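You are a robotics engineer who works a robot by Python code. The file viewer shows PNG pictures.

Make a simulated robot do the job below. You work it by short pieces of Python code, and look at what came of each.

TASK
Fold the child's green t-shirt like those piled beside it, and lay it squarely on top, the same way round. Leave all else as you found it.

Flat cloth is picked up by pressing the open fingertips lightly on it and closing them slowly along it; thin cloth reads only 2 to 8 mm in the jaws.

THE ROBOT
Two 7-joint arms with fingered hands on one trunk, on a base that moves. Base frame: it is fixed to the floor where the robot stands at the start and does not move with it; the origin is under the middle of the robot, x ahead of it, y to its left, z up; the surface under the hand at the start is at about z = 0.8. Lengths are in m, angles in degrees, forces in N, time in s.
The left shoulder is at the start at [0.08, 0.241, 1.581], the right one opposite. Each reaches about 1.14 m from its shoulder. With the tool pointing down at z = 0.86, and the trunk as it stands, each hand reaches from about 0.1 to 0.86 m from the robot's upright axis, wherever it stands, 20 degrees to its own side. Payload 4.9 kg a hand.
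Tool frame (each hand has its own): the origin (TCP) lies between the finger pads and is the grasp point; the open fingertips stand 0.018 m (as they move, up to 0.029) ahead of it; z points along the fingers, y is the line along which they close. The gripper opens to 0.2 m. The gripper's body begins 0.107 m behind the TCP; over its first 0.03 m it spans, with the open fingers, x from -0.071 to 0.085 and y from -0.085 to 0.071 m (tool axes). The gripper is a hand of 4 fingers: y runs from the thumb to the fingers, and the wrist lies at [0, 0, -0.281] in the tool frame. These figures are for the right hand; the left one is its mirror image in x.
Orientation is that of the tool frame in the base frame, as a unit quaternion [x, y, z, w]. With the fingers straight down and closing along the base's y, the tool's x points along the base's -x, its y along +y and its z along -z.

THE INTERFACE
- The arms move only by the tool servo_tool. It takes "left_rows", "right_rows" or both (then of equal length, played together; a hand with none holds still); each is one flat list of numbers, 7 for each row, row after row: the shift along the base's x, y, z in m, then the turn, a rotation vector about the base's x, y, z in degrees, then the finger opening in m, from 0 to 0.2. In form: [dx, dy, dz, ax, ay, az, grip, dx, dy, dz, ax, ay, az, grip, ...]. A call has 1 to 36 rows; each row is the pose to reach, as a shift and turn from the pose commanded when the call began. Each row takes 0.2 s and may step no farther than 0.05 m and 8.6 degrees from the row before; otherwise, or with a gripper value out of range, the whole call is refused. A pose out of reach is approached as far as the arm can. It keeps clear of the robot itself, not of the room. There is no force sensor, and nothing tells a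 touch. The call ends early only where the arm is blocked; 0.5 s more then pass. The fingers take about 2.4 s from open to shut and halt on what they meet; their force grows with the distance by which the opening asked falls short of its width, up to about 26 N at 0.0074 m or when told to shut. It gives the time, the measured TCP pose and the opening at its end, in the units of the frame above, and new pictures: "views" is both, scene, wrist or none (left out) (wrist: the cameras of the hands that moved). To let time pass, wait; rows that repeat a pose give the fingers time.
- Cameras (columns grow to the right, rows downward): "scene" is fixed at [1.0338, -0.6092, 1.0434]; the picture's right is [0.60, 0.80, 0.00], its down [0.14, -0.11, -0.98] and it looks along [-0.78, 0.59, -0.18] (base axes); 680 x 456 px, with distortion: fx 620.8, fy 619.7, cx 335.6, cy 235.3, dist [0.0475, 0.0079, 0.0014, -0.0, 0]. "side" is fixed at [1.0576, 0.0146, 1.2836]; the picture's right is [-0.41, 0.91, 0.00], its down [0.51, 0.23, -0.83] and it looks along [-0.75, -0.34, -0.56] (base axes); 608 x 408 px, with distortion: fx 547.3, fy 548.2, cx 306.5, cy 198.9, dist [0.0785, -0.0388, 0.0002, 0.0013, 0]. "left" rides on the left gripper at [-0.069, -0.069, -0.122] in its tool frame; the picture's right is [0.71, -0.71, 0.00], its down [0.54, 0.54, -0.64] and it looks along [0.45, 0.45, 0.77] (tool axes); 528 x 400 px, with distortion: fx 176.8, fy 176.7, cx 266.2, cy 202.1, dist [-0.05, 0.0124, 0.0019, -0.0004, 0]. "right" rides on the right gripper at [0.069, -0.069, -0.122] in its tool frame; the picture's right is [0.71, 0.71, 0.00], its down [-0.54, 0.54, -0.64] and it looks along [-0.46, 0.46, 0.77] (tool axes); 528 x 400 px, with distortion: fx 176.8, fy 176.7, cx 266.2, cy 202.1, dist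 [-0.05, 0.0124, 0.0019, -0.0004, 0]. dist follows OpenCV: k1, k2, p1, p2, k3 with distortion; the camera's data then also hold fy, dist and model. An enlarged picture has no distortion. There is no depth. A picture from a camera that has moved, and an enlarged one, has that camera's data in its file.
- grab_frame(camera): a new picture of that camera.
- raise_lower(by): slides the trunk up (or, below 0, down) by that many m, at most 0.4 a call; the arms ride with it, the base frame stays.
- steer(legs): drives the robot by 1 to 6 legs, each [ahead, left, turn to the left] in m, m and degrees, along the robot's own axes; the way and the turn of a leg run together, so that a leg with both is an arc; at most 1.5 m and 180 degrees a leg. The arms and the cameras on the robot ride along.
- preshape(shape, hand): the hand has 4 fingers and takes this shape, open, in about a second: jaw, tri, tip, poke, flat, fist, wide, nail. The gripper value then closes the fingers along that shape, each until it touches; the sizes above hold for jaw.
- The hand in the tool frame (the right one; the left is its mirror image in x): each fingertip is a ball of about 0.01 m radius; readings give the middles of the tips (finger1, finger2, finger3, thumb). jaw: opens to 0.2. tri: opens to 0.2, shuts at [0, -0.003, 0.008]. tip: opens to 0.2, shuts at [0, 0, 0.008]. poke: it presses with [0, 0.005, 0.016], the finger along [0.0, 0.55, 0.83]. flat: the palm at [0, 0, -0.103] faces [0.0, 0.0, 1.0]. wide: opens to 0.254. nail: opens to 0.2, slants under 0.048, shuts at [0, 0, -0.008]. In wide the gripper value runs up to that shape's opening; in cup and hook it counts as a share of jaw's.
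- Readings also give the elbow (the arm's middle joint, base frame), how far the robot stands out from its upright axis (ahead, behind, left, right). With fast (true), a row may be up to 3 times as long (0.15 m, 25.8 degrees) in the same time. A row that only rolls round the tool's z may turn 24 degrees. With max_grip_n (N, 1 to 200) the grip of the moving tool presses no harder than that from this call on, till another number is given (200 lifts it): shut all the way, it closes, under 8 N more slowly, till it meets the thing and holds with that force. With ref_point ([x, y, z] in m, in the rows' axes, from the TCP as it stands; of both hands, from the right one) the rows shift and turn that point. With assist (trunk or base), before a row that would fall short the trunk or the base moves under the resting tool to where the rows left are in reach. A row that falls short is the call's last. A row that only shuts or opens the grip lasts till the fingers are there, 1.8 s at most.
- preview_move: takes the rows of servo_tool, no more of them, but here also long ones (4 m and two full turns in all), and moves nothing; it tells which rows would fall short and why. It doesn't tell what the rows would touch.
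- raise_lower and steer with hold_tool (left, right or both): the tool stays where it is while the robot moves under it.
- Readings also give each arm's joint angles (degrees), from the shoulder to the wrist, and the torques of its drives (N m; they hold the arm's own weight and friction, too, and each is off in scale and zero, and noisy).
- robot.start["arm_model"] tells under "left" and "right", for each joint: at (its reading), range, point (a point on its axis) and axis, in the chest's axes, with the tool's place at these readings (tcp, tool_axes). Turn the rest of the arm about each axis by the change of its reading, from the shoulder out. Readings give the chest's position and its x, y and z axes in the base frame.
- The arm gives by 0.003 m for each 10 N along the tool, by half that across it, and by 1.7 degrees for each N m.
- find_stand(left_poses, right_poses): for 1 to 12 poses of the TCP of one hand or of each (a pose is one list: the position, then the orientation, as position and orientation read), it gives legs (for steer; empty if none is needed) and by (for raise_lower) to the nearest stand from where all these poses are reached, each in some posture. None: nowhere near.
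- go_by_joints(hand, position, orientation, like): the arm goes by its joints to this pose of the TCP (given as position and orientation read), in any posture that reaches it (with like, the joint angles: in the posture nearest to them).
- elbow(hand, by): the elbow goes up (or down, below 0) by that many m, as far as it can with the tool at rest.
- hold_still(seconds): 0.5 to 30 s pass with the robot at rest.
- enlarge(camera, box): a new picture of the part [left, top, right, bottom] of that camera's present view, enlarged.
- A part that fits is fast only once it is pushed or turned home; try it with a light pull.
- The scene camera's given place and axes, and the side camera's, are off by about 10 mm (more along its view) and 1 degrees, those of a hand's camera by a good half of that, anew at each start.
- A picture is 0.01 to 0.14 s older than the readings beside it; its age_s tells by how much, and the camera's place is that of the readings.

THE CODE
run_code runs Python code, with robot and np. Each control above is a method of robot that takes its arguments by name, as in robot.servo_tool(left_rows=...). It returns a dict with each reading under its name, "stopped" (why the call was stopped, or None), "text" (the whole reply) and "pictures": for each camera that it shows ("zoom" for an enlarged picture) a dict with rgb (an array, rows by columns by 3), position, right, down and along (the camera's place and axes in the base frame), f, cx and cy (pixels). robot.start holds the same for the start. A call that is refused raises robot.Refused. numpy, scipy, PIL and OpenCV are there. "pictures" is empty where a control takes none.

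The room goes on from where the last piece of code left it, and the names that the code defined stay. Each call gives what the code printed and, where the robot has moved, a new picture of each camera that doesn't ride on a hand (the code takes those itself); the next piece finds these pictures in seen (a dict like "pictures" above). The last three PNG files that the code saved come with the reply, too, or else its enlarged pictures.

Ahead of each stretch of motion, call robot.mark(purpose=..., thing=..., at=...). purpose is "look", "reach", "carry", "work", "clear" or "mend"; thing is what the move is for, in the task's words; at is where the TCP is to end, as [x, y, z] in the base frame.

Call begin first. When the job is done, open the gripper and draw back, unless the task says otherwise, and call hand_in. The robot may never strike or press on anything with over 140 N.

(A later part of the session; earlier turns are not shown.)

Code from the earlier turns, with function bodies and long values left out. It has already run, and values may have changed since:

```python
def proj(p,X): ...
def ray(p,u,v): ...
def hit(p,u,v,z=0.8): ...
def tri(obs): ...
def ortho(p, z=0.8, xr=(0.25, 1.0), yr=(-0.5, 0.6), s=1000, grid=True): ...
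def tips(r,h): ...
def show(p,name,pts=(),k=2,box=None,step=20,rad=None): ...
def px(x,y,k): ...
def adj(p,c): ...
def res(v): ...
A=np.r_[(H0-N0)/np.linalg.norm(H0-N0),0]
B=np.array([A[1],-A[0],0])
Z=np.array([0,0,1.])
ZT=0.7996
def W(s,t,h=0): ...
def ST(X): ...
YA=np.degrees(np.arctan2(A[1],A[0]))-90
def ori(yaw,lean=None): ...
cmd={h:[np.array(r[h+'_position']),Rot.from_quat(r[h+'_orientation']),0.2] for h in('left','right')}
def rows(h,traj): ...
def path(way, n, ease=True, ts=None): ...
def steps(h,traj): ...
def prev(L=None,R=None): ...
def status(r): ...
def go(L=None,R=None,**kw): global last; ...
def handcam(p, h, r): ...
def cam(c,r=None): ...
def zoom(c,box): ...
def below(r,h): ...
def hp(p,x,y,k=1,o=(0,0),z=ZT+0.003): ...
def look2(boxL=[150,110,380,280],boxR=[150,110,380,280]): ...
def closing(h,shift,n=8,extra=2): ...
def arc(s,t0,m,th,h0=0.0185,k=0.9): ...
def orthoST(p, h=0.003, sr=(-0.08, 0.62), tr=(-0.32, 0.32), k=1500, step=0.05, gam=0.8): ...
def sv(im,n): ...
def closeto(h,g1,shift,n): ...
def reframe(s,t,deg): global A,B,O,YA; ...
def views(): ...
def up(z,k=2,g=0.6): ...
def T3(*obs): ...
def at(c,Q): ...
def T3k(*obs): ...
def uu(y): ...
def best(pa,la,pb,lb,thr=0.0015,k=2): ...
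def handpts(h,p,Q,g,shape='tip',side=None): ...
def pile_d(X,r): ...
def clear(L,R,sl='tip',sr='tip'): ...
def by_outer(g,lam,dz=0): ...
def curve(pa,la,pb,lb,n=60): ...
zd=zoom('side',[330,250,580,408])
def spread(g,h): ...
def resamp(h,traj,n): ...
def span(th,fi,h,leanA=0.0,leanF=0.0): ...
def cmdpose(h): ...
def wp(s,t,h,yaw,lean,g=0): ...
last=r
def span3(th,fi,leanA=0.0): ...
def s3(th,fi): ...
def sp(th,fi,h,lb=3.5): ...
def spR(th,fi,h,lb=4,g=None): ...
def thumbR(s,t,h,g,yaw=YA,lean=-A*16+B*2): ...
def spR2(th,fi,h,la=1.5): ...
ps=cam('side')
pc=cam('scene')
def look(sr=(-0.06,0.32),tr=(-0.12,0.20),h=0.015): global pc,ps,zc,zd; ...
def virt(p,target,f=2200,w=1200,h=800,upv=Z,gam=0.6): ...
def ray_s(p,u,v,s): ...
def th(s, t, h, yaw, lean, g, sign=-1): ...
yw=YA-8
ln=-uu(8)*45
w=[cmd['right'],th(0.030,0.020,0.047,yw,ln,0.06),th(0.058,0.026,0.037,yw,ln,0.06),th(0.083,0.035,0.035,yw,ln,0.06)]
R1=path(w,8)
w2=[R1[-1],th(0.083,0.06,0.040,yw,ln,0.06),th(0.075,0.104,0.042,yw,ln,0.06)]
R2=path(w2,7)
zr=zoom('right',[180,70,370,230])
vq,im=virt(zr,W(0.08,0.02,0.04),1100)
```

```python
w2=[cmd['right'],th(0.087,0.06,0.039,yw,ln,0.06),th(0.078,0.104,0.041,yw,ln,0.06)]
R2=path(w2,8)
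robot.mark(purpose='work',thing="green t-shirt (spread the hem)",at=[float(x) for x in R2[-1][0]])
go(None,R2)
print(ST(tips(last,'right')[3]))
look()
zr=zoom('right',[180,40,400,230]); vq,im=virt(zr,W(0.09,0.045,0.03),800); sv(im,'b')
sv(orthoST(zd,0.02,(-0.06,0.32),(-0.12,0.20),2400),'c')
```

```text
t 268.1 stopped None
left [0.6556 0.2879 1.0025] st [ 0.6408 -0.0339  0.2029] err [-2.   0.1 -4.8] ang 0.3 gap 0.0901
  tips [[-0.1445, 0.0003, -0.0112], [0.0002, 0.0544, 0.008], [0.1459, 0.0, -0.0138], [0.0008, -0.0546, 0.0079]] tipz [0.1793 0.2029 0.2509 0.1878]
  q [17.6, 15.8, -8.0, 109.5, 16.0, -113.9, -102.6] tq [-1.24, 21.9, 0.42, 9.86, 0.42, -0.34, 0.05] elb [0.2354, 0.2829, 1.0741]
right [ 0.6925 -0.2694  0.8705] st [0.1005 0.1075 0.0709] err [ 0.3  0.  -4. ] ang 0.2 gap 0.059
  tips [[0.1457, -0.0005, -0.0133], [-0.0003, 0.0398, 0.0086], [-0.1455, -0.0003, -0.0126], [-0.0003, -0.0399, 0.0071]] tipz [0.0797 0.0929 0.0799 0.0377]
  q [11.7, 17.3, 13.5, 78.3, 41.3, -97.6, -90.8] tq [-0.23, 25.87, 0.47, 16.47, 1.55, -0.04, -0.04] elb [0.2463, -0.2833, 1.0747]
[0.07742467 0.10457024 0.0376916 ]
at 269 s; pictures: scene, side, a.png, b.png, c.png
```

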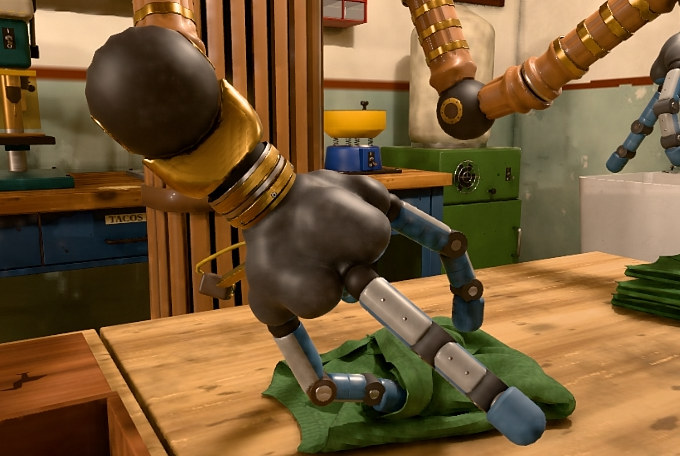

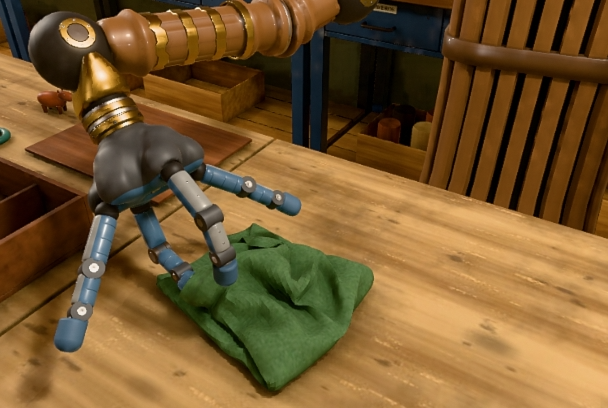

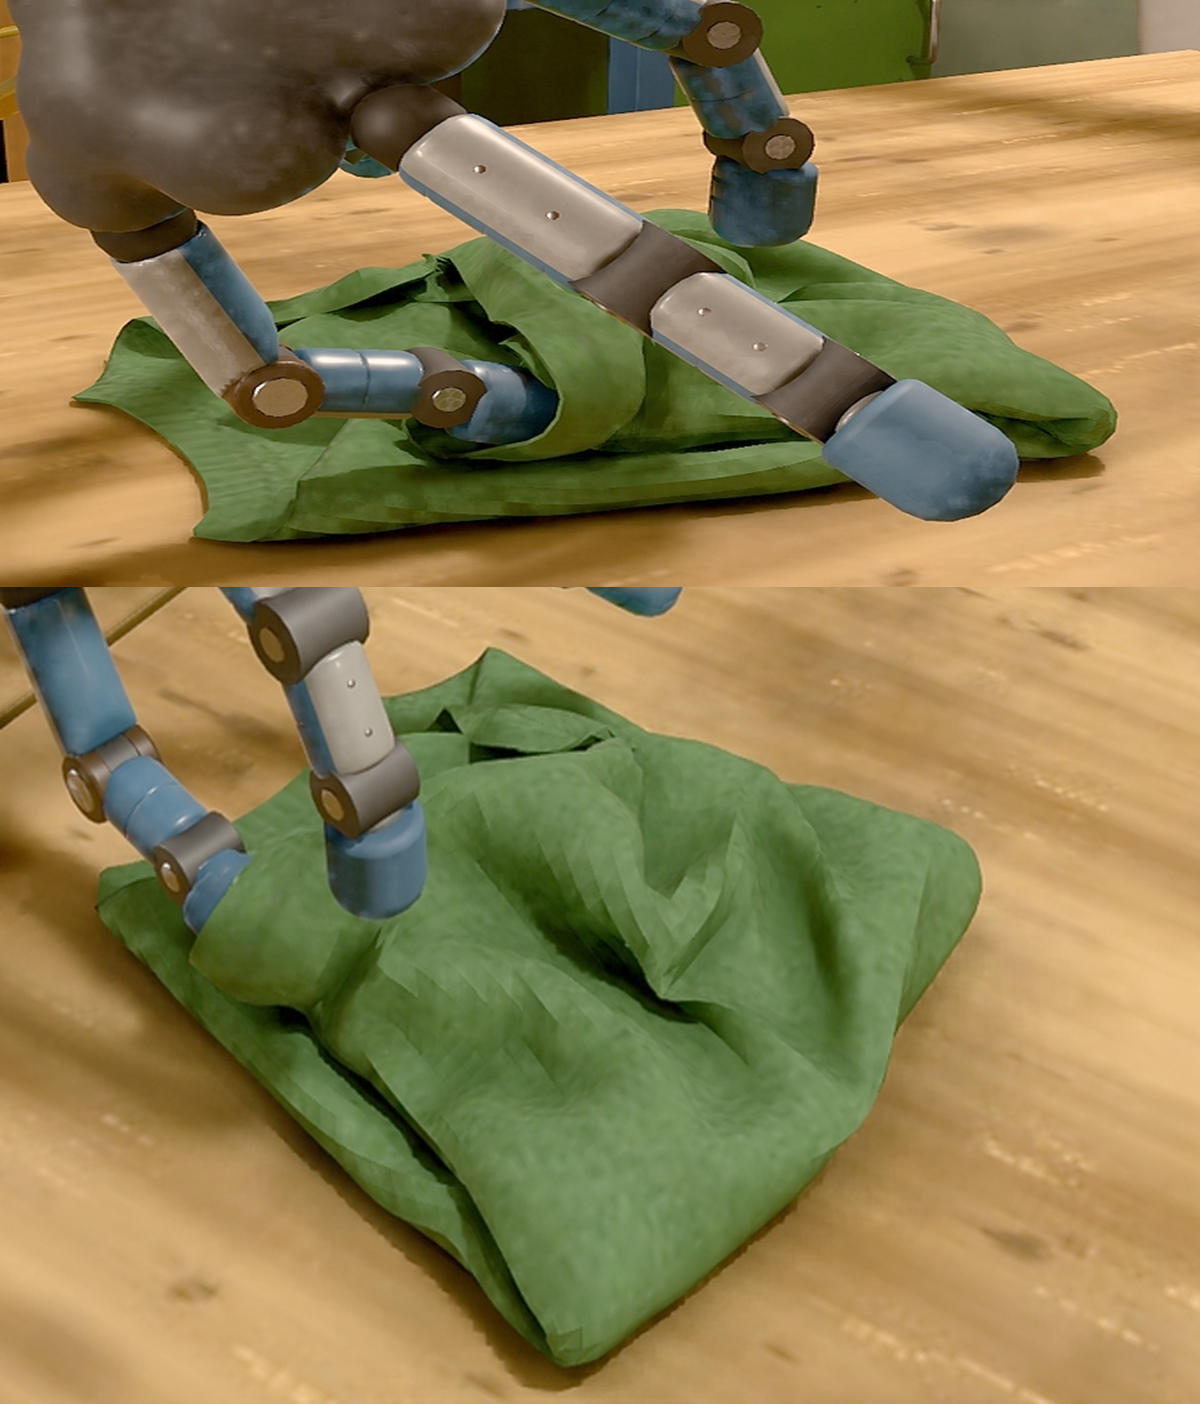

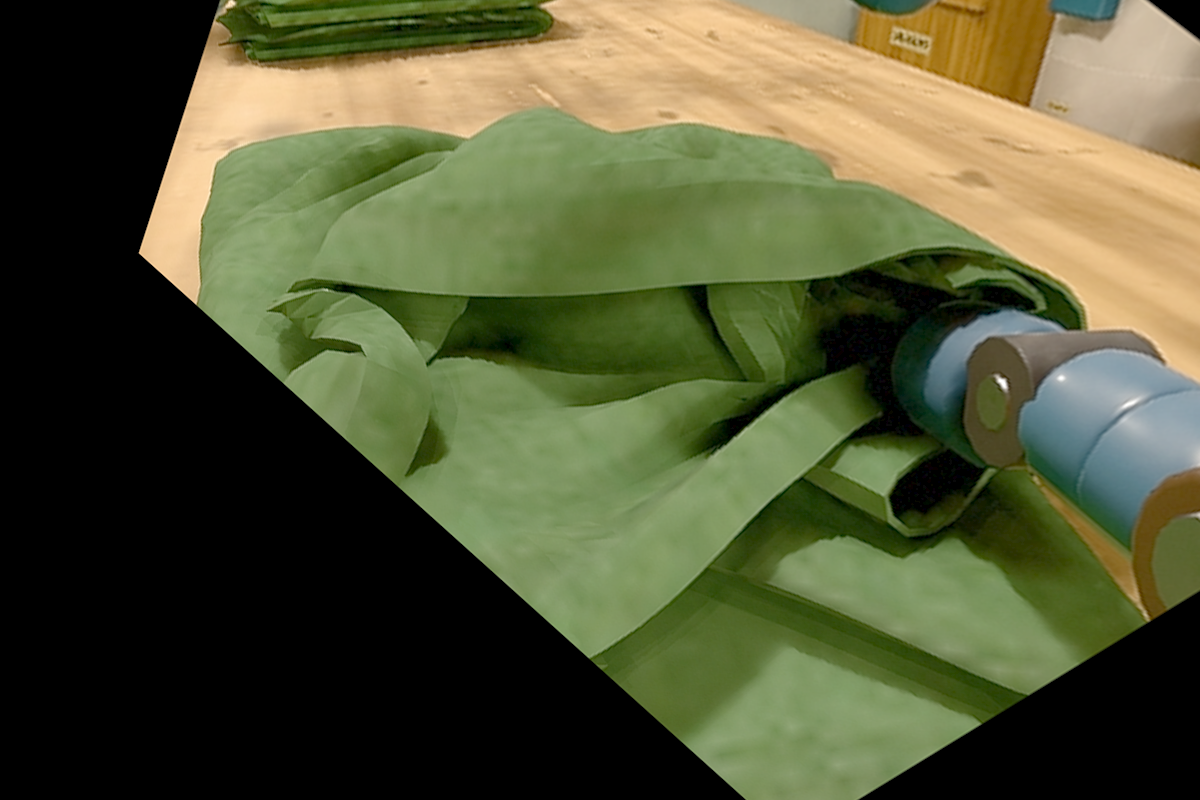

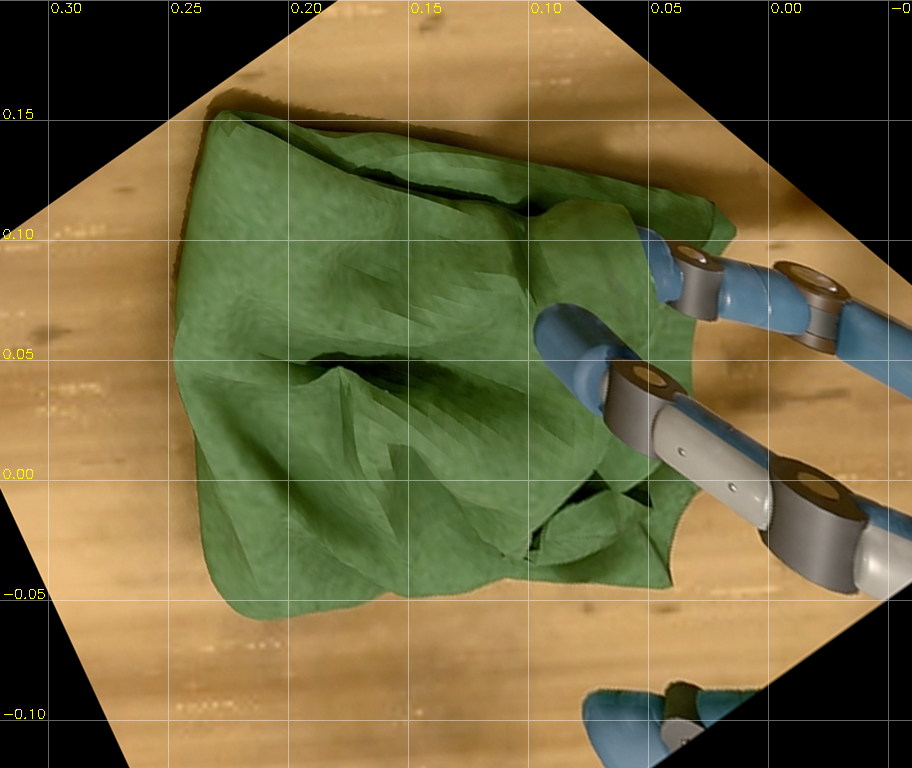

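```python
w=[cmd['right'],th(0.088,0.100,0.039,yw,ln,0.056),th(0.099,0.102,0.038,yw,ln,0.048)]
R1=path(w,3,ease=False)+[th(0.099,0.102,0.039,yw,ln,g) for g in (0.036,0.024,0.012,0.004)]
R1+=[(R1[-1][0],R1[-1][1],0.0)]
robot.mark(purpose='reach',thing="green t-shirt (far corner of the hem)",at=[float(x) for x in R1[-1][0]])
print(steps('right',R1)); o=clear(None,R1)
go(None,R1)
print(ST(tips(last,'right')[3]))
look()
zr=zoom('right',[180,40,400,230]); vq,im=virt(zr,W(0.09,0.06,0.03),800); sv(im,'b')
```

```text
(np.float64(0.0067), np.float64(0.0))
hands [444, 440, 438, 446, 453, 459, 460, 460]
pile [121, 121, 121, 121, 121, 121, 121, 121]
lowL [171, 171, 171, 171, 171, 171, 171, 171]
lowR [26, 25, 24, 25, 24, 23, 22, 24]
t 271.2 stopped None
left [0.6555 0.2879 1.0026] st [ 0.6408 -0.034   0.203 ] err [-2.1  0.1 -4.7] ang 0.3 gap 0.0901
  tips [[-0.1445, 0.0003, -0.0112], [0.0002, 0.0544, 0.008], [0.1459, 0.0, -0.0138], [0.0008, -0.0546, 0.0079]] tipz [0.1794 0.203  0.251  0.1879]
  q [17.6, 15.8, -8.0, 109.5, 16.0, -113.9, -102.6] tq [-1.3, 22.26, 0.63, 9.56, 0.41, -0.23, 0.01] elb [0.2354, 0.2829, 1.0741]
right [ 0.6883 -0.2656  0.8481] st [0.1034 0.1026 0.0485] err [ 0.5  1.5 -4.6] ang 0.2 gap 0.0
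  tips [[0.1453, -0.0004, -0.0139], [-0.0001, 0.0107, 0.0119], [-0.1455, -0.0003, -0.0126], [-0.0001, -0.0106, 0.01]] tipz [0.0577 0.0476 0.0576 0.0339]
  q [11.6, 16.6, 13.3, 76.2, 41.2, -95.3, -92.4] tq [-0.43, 25.94, 1.28, 16.0, 1.65, -0.17, -0.05] elb [0.2378, -0.281, 1.0732]
[0.10293235 0.10270271 0.03393518]
at 272 s; pictures: scene, side, a.png, b.png
```

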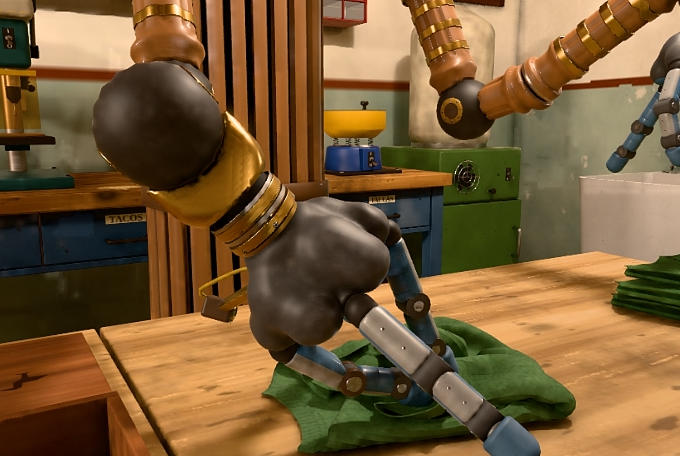

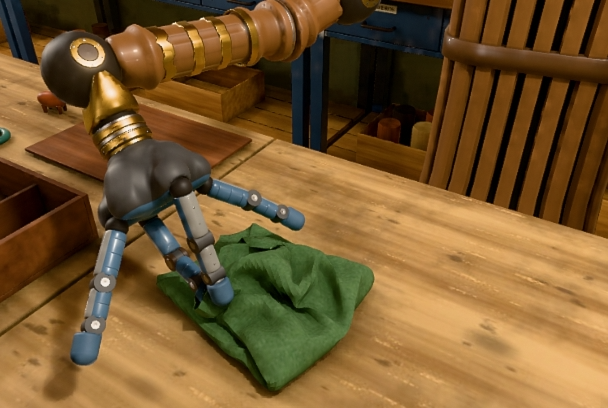

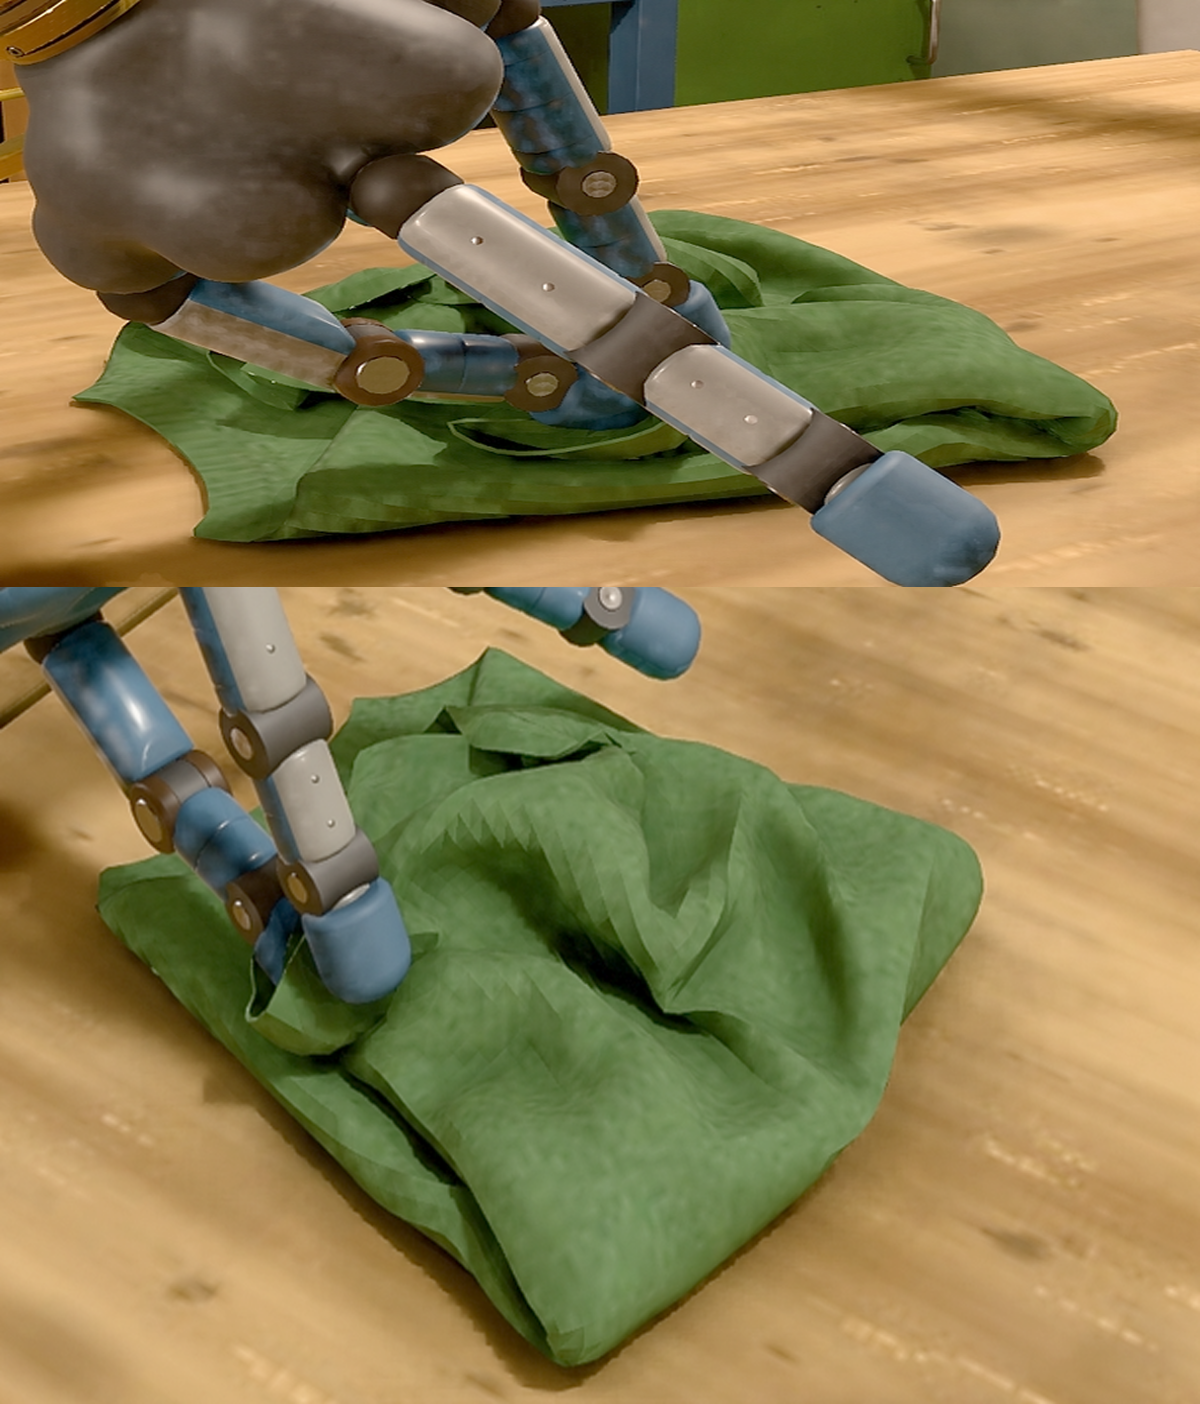

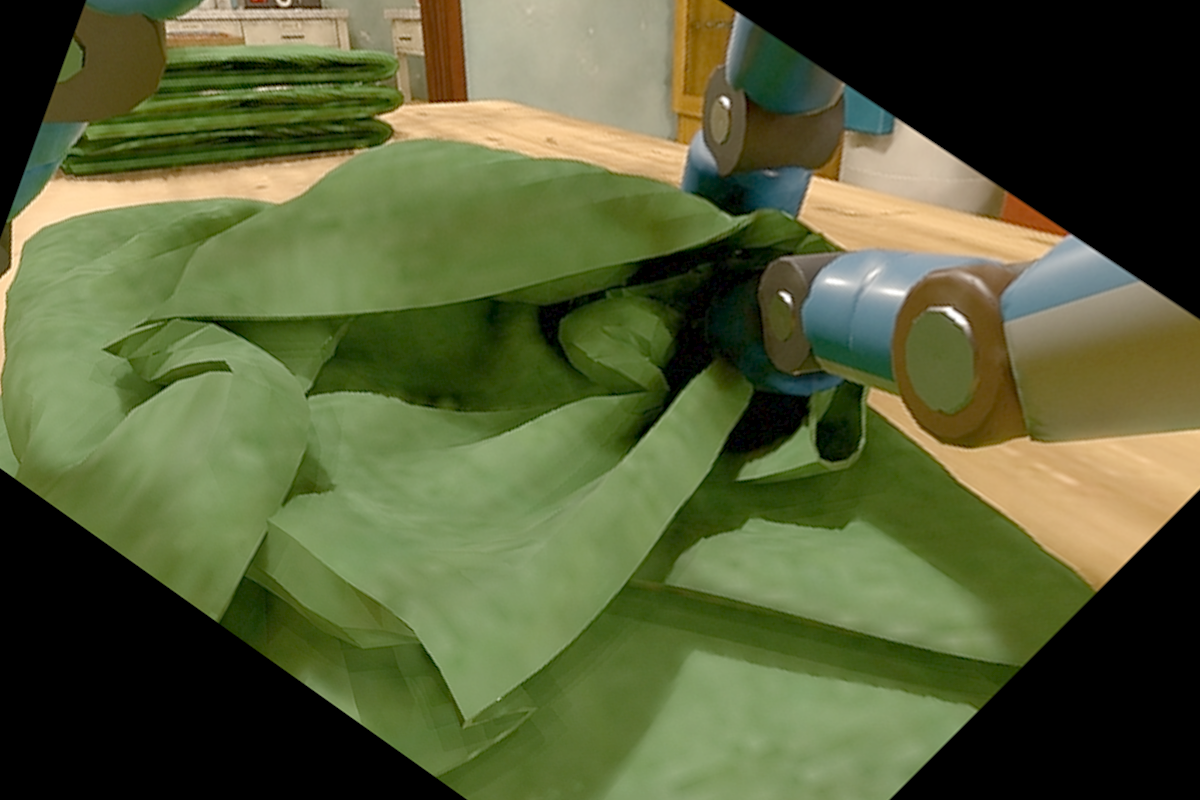

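```python
p,Q,g=cmd['right']
w=[cmd['right'],(p-A*0.028+Z*0.005-B*0.001,Q,0),(p-A*0.058+Z*0.002-B*0.004,Q,0)]
R1=path(w,7)
robot.mark(purpose='work',thing="green t-shirt (draw the hem's far corner to the shoulder)",at=[float(x) for x in R1[-1][0]])
go(None,R1)
print(ST(tips(last,'right')[3]))
look()
zr=zoom('right',[180,40,400,230]); vq,im=virt(zr,W(0.07,0.05,0.03),900); sv(im,'b')
sv(orthoST(zd,0.02,(-0.06,0.32),(-0.12,0.20),2400),'c')
```

```text
t 273.5 stopped None
left [0.6555 0.2877 1.0027] st [ 0.6406 -0.034   0.2031] err [-2.1 -0.1 -4.6] ang 0.3 gap 0.0901
  tips [[-0.1445, 0.0003, -0.0112], [0.0002, 0.0544, 0.008], [0.1459, 0.0, -0.0138], [0.0008, -0.0546, 0.0079]] tipz [0.1795 0.2031 0.2511 0.188 ]
  q [17.6, 15.8, -8.0, 109.5, 16.0, -113.9, -102.6] tq [-1.26, 22.36, 0.12, 9.42, 0.38, -0.29, 0.03] elb [0.2354, 0.2829, 1.0741]
right [ 0.6728 -0.3233  0.8508] st [0.0438 0.0983 0.0512] err [-0.1  0.  -3.9] ang 0.3 gap 0.0
  tips [[0.1158, 0.0, 0.0061], [0.0002, 0.0077, 0.0121], [-0.1161, 0.0001, 0.0066], [0.0, -0.011, 0.0114]] tipz [0.0464 0.0481 0.047  0.0354]
  q [16.6, 18.0, 14.7, 74.8, 40.2, -99.6, -97.1] tq [-0.69, 26.32, 0.95, 16.42, 1.5, -0.31, -0.01] elb [0.2473, -0.3028, 1.0785]
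[0.04409624 0.09839982 0.03536092]
at 274 s; pictures: scene, side, a.png, b.png, c.png
```

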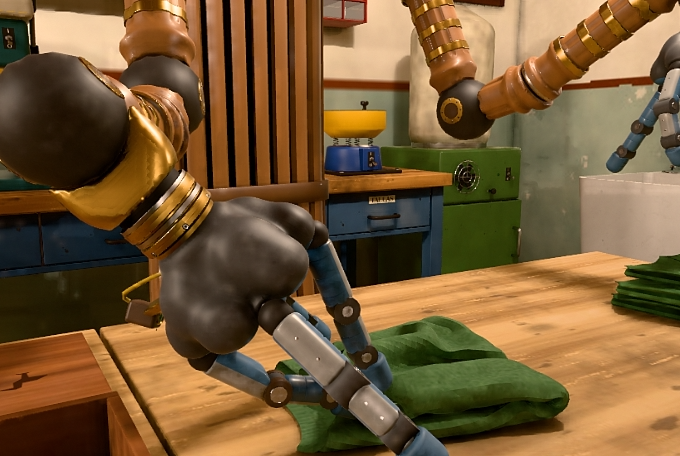

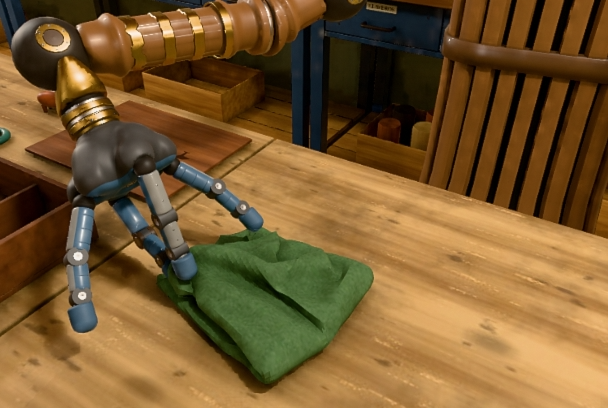

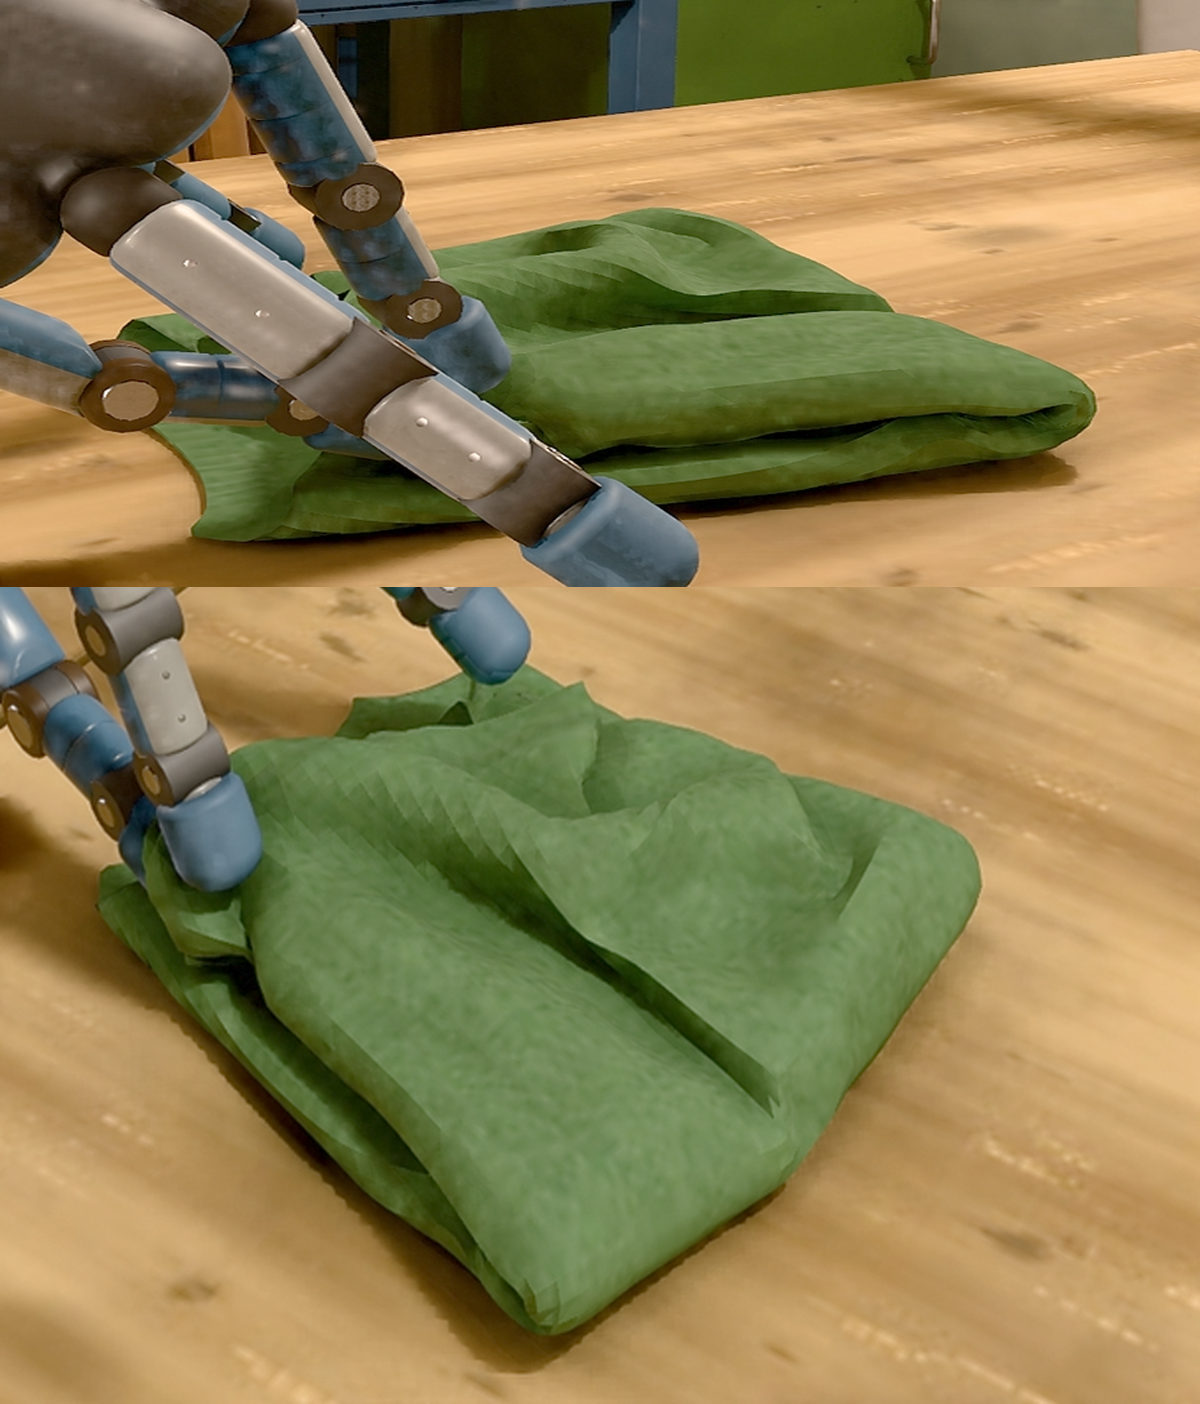

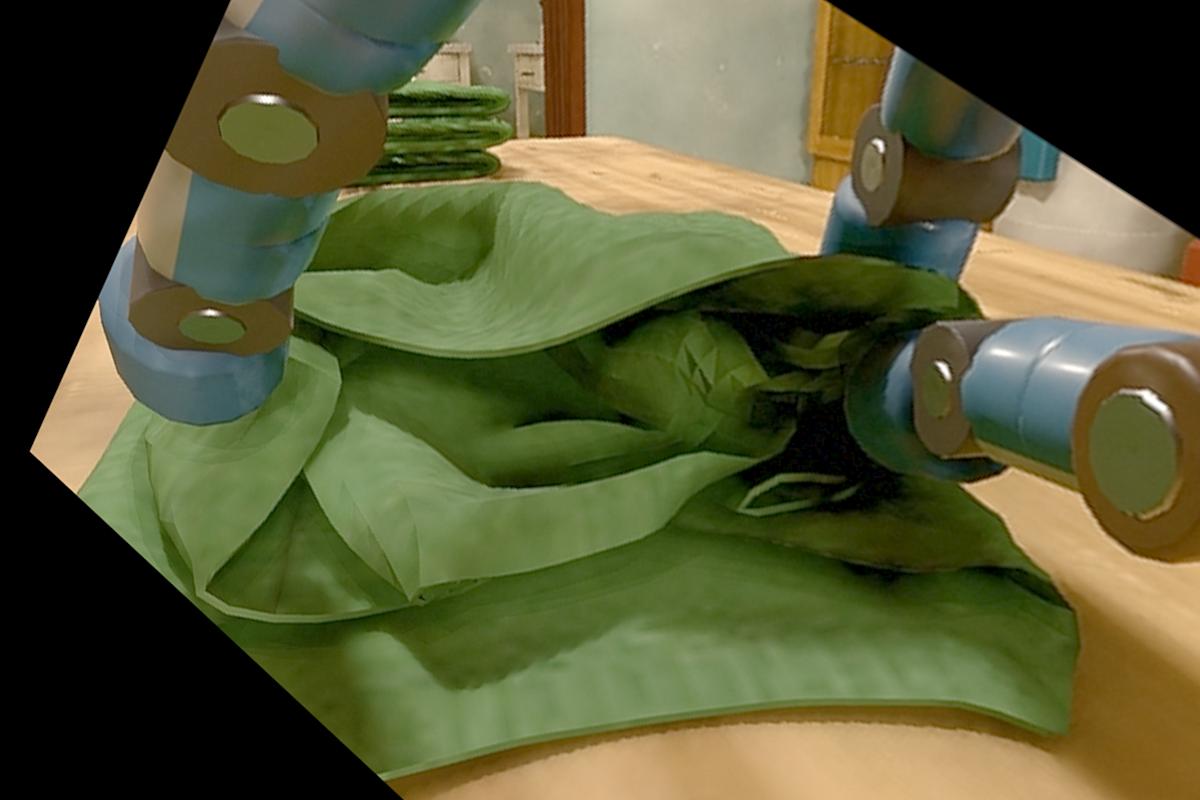

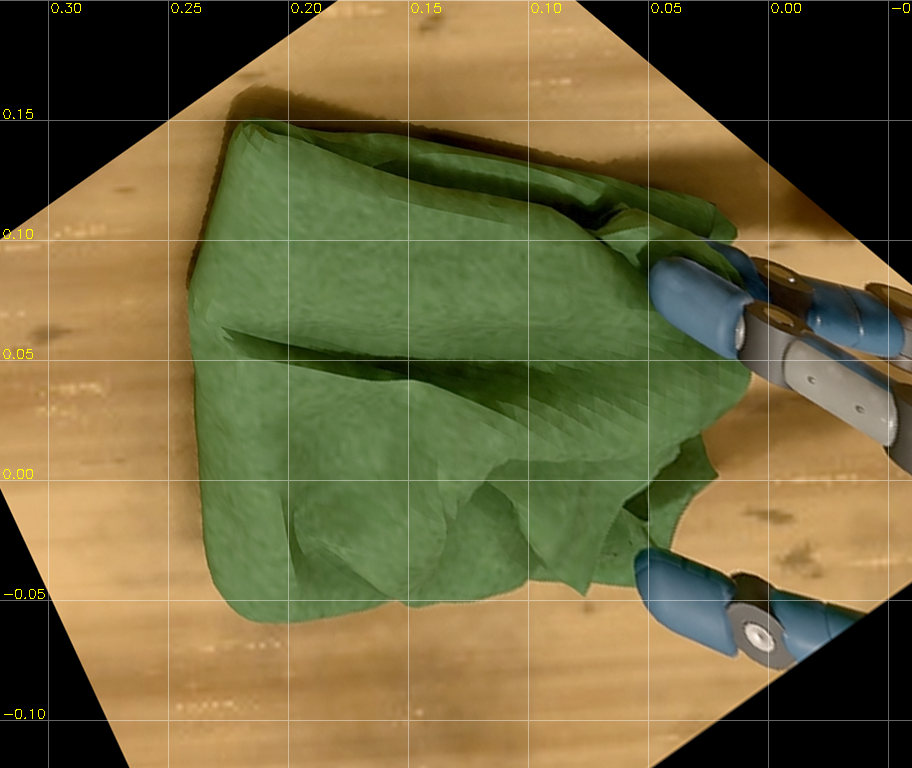

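```python
T0=ST(cmd['right'][0]+cmd['right'][1].apply([0,-0.01,0.008])); print(T0)
s0,t0,h0=T0
R1=[th(s0,t0,h0-0.001,yw,ln,0.014),th(s0-0.002,t0,h0-0.003,yw,ln,0.028),th(s0-0.01,t0,h0-0.004,yw,ln,0.04)]
cm=R1[-1]
yw2=YA+4; ln2=-uu(-4)*45
R1+=path([cm,th(0.005,t0-0.006,0.038,yw,ln,0.052),th(-0.008,0.06,0.046,YA-2,-uu(2)*45,0.06),th(0.0,0.0,0.05,yw2,ln2,0.06)],10)
print(steps('right',R1)); o=clear(None,R1); prev(None,R1)
```

```text
[0.04240045 0.09819682 0.04241421]
(np.float64(0.0165), np.float64(2.4))
hands [511, 505, 505, 512, 519, 520, 518, 517, 515, 512, 508, 504, 501]
pile [121, 121, 121, 121, 121, 121, 121, 121, 121, 121, 121, 121, 121]
lowL [171, 171, 171, 171, 171, 171, 171, 171, 171, 171, 171, 171, 171]
lowR [26, 25, 24, 24, 24, 25, 29, 32, 34, 35, 36, 36, 36]
every row is in reach
right fingertips at the last pose, as now bent (base frame): [[0.456, -0.307, 0.875], [0.572, -0.311, 0.877], [0.685, -0.335, 0.875], [0.571, -0.324, 0.863]]
at 274 s; pictures: scene, side
```

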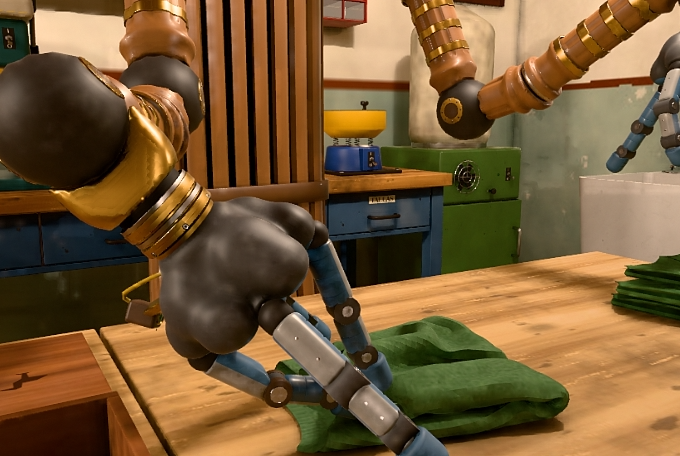

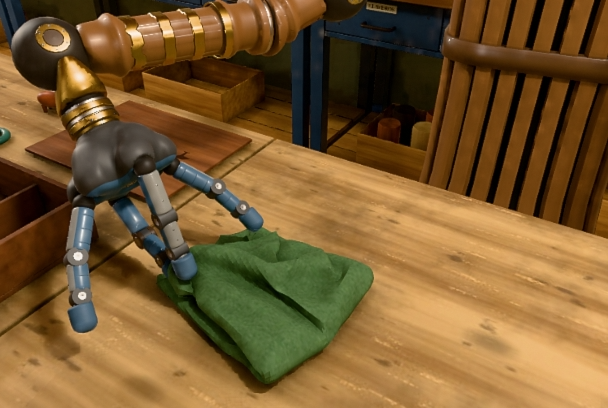

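```python
print(ST(hit(ps,97,240,ZT)),ST(hit(ps,0,301,ZT)), ST(hit(ps,89,196,ZT+0.06)))
print(ST(hit(pc,108,396,ZT+0.06)),ST(hit(pc,80,335,ZT+0.06)),ST(hit(pc,145,455,ZT+0.06)))
def boxd(traj,h='right'):
    o=[]
    for r_ in traj:
        P,rad=handpts(h,*r_); S=np.array([ST(x) for x in P])
        o.append(int(1000*min(np.hypot(np.maximum(S[:,0]+0.08,0),np.maximum(S[:,2]-0.065,0))-rad+np.where(S[:,1]<0.0,1,0))))
    return o
print(boxd(R1))
```

```text
[-0.12683202  0.08906972  0.        ] [-0.12341044  0.22715319  0.        ] [-0.14084801  0.0759357   0.06      ]
[-0.13347743  0.05796414  0.06      ] [-0.14049459 -0.0851071   0.06      ] [-0.12388552  0.14951683  0.06      ]
[15, 18, 21, 12, 3, 0, -1, -4, -5, -4, -1, 1, 4]
at 274 s; pictures: none, as the robot has not moved
```

```python
robot.mark(purpose='reach',thing="green t-shirt (near corner of the hem)",at=[float(x) for x in R1[-1][0]])
go(None,R1)
print(ST(tips(last,'right')[3]))
look()
zr=zoom('right',[200,70,370,220]); vq,im=virt(zr,W(0.07,0.02,0.03),1150); sv(im,'b')
sv(orthoST(zd,0.025,(-0.06,0.32),(-0.12,0.20),2400),'c')
```

```text
t 277.2 stopped None
left [0.6553 0.2878 1.0027] st [ 0.6406 -0.0342  0.2031] err [-2.3 -0.  -4.6] ang 0.3 gap 0.0901
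  tips [[-0.1445, 0.0003, -0.0112], [0.0002, 0.0544, 0.008], [0.1459, 0.0, -0.0138], [0.0008, -0.0546, 0.0079]] tipz [0.1795 0.2031 0.2511 0.188 ]
  q [17.6, 15.9, -8.0, 109.4, 16.0, -113.9, -102.6] tq [-1.41, 22.73, 0.05, 9.36, 0.41, -0.2, 0.04] elb [0.239, 0.2827, 1.0745]
right [ 0.5705 -0.3253  0.8809] st [ 0.0226 -0.0018  0.0813] err [-0.2  0.  -2.6] ang 0.5 gap 0.0604
  tips [[0.1463, 0.0001, -0.0129], [0.0001, 0.0396, 0.0078], [-0.1458, 0.0003, -0.0128], [-0.0005, -0.0387, 0.0085]] tipz [0.0903 0.1035 0.0909 0.0481]
  q [20.0, 11.4, 13.4, 87.7, 41.1, -114.5, -103.4] tq [-0.41, 23.54, 1.6, 15.32, 1.48, -0.5, -0.05] elb [0.1967, -0.2944, 1.062]
[0.00100516 0.00024918 0.04811133]
at 277 s; pictures: scene, side, a.png, b.png, c.png
```

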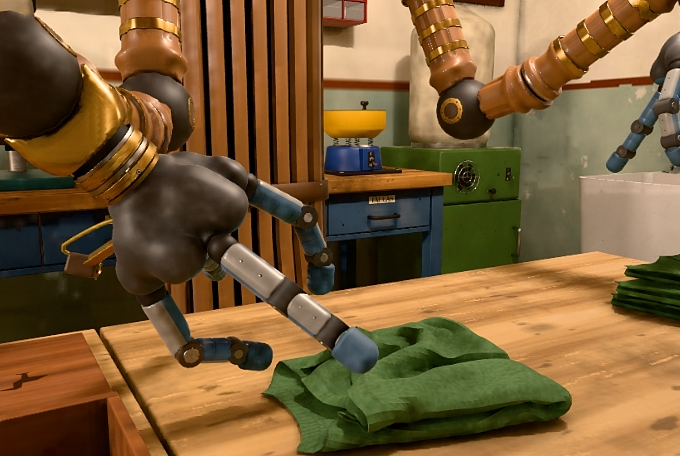

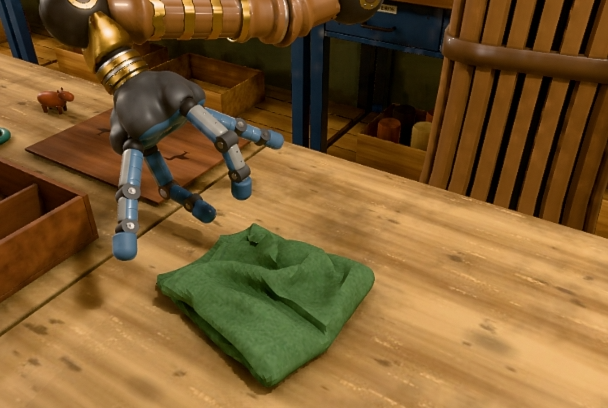

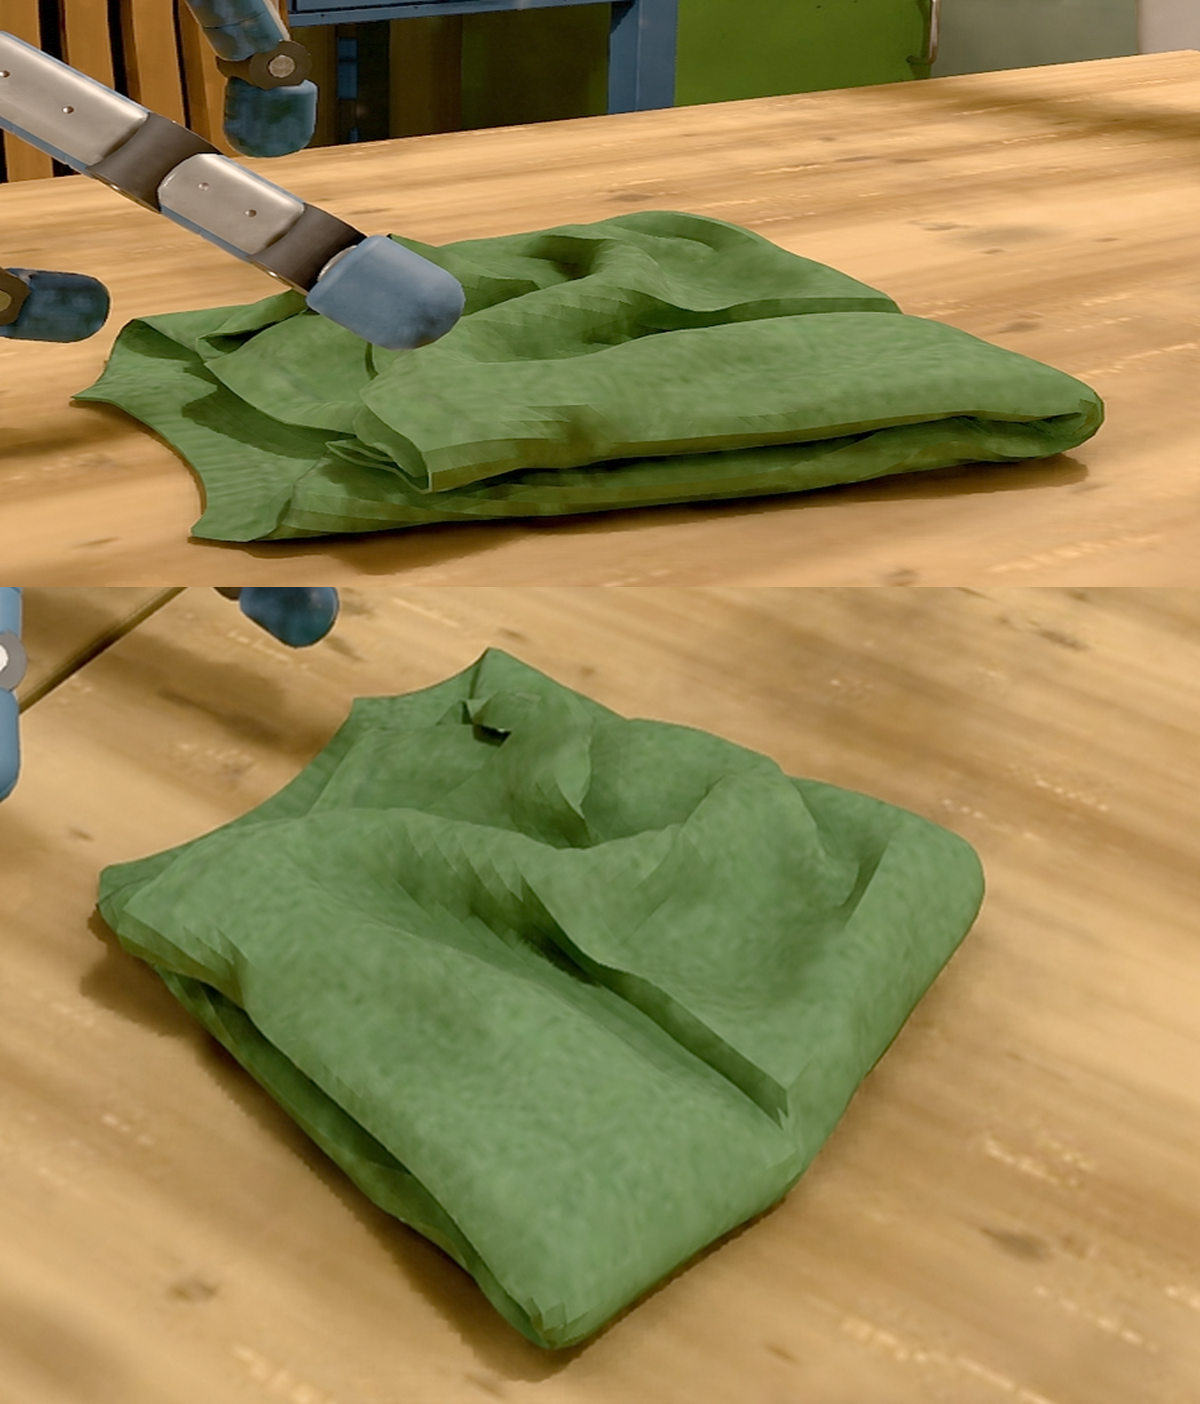

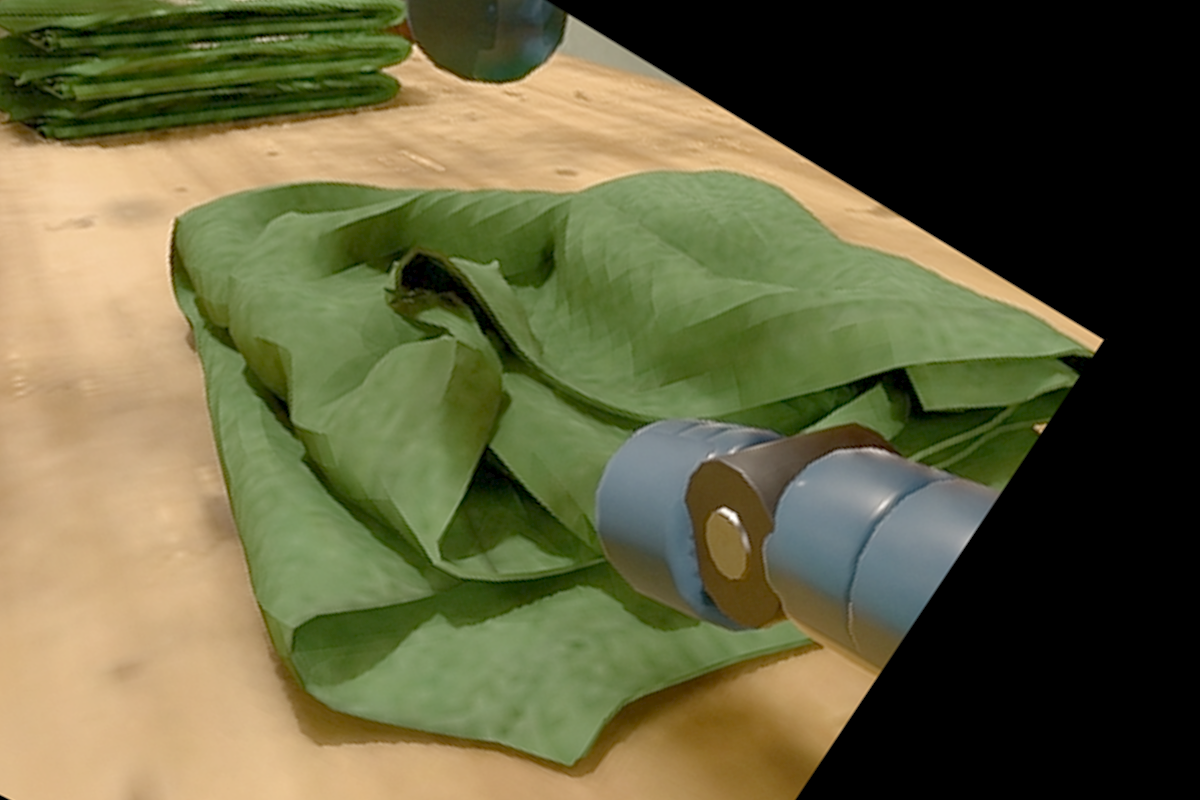

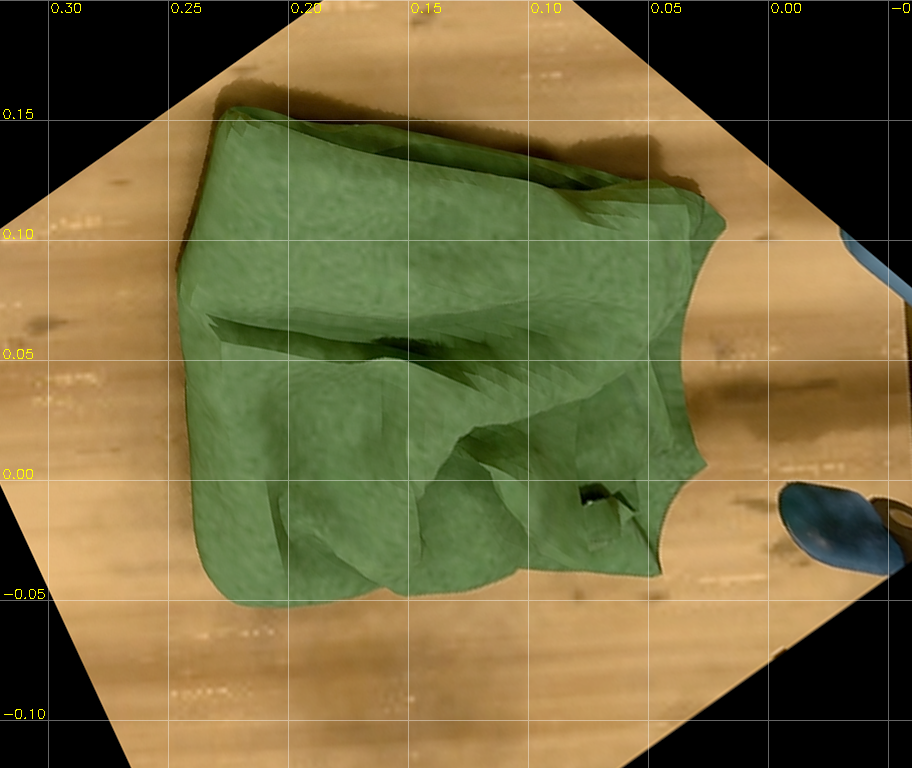

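```python
zr=zoom('right',[250,90,340,180]); vq,im=virt(zr,W(0.085,-0.01,0.035),2400); sv(im,'a')
zs2=zoom('side',[215,212,315,282]); sv(up(zs2,2,0.6),'b')
zc2=zoom('scene',[290,305,430,385]); sv(up(zc2,2,0.6),'c')
```

```text
at 277 s; pictures: a.png, b.png, c.png
```

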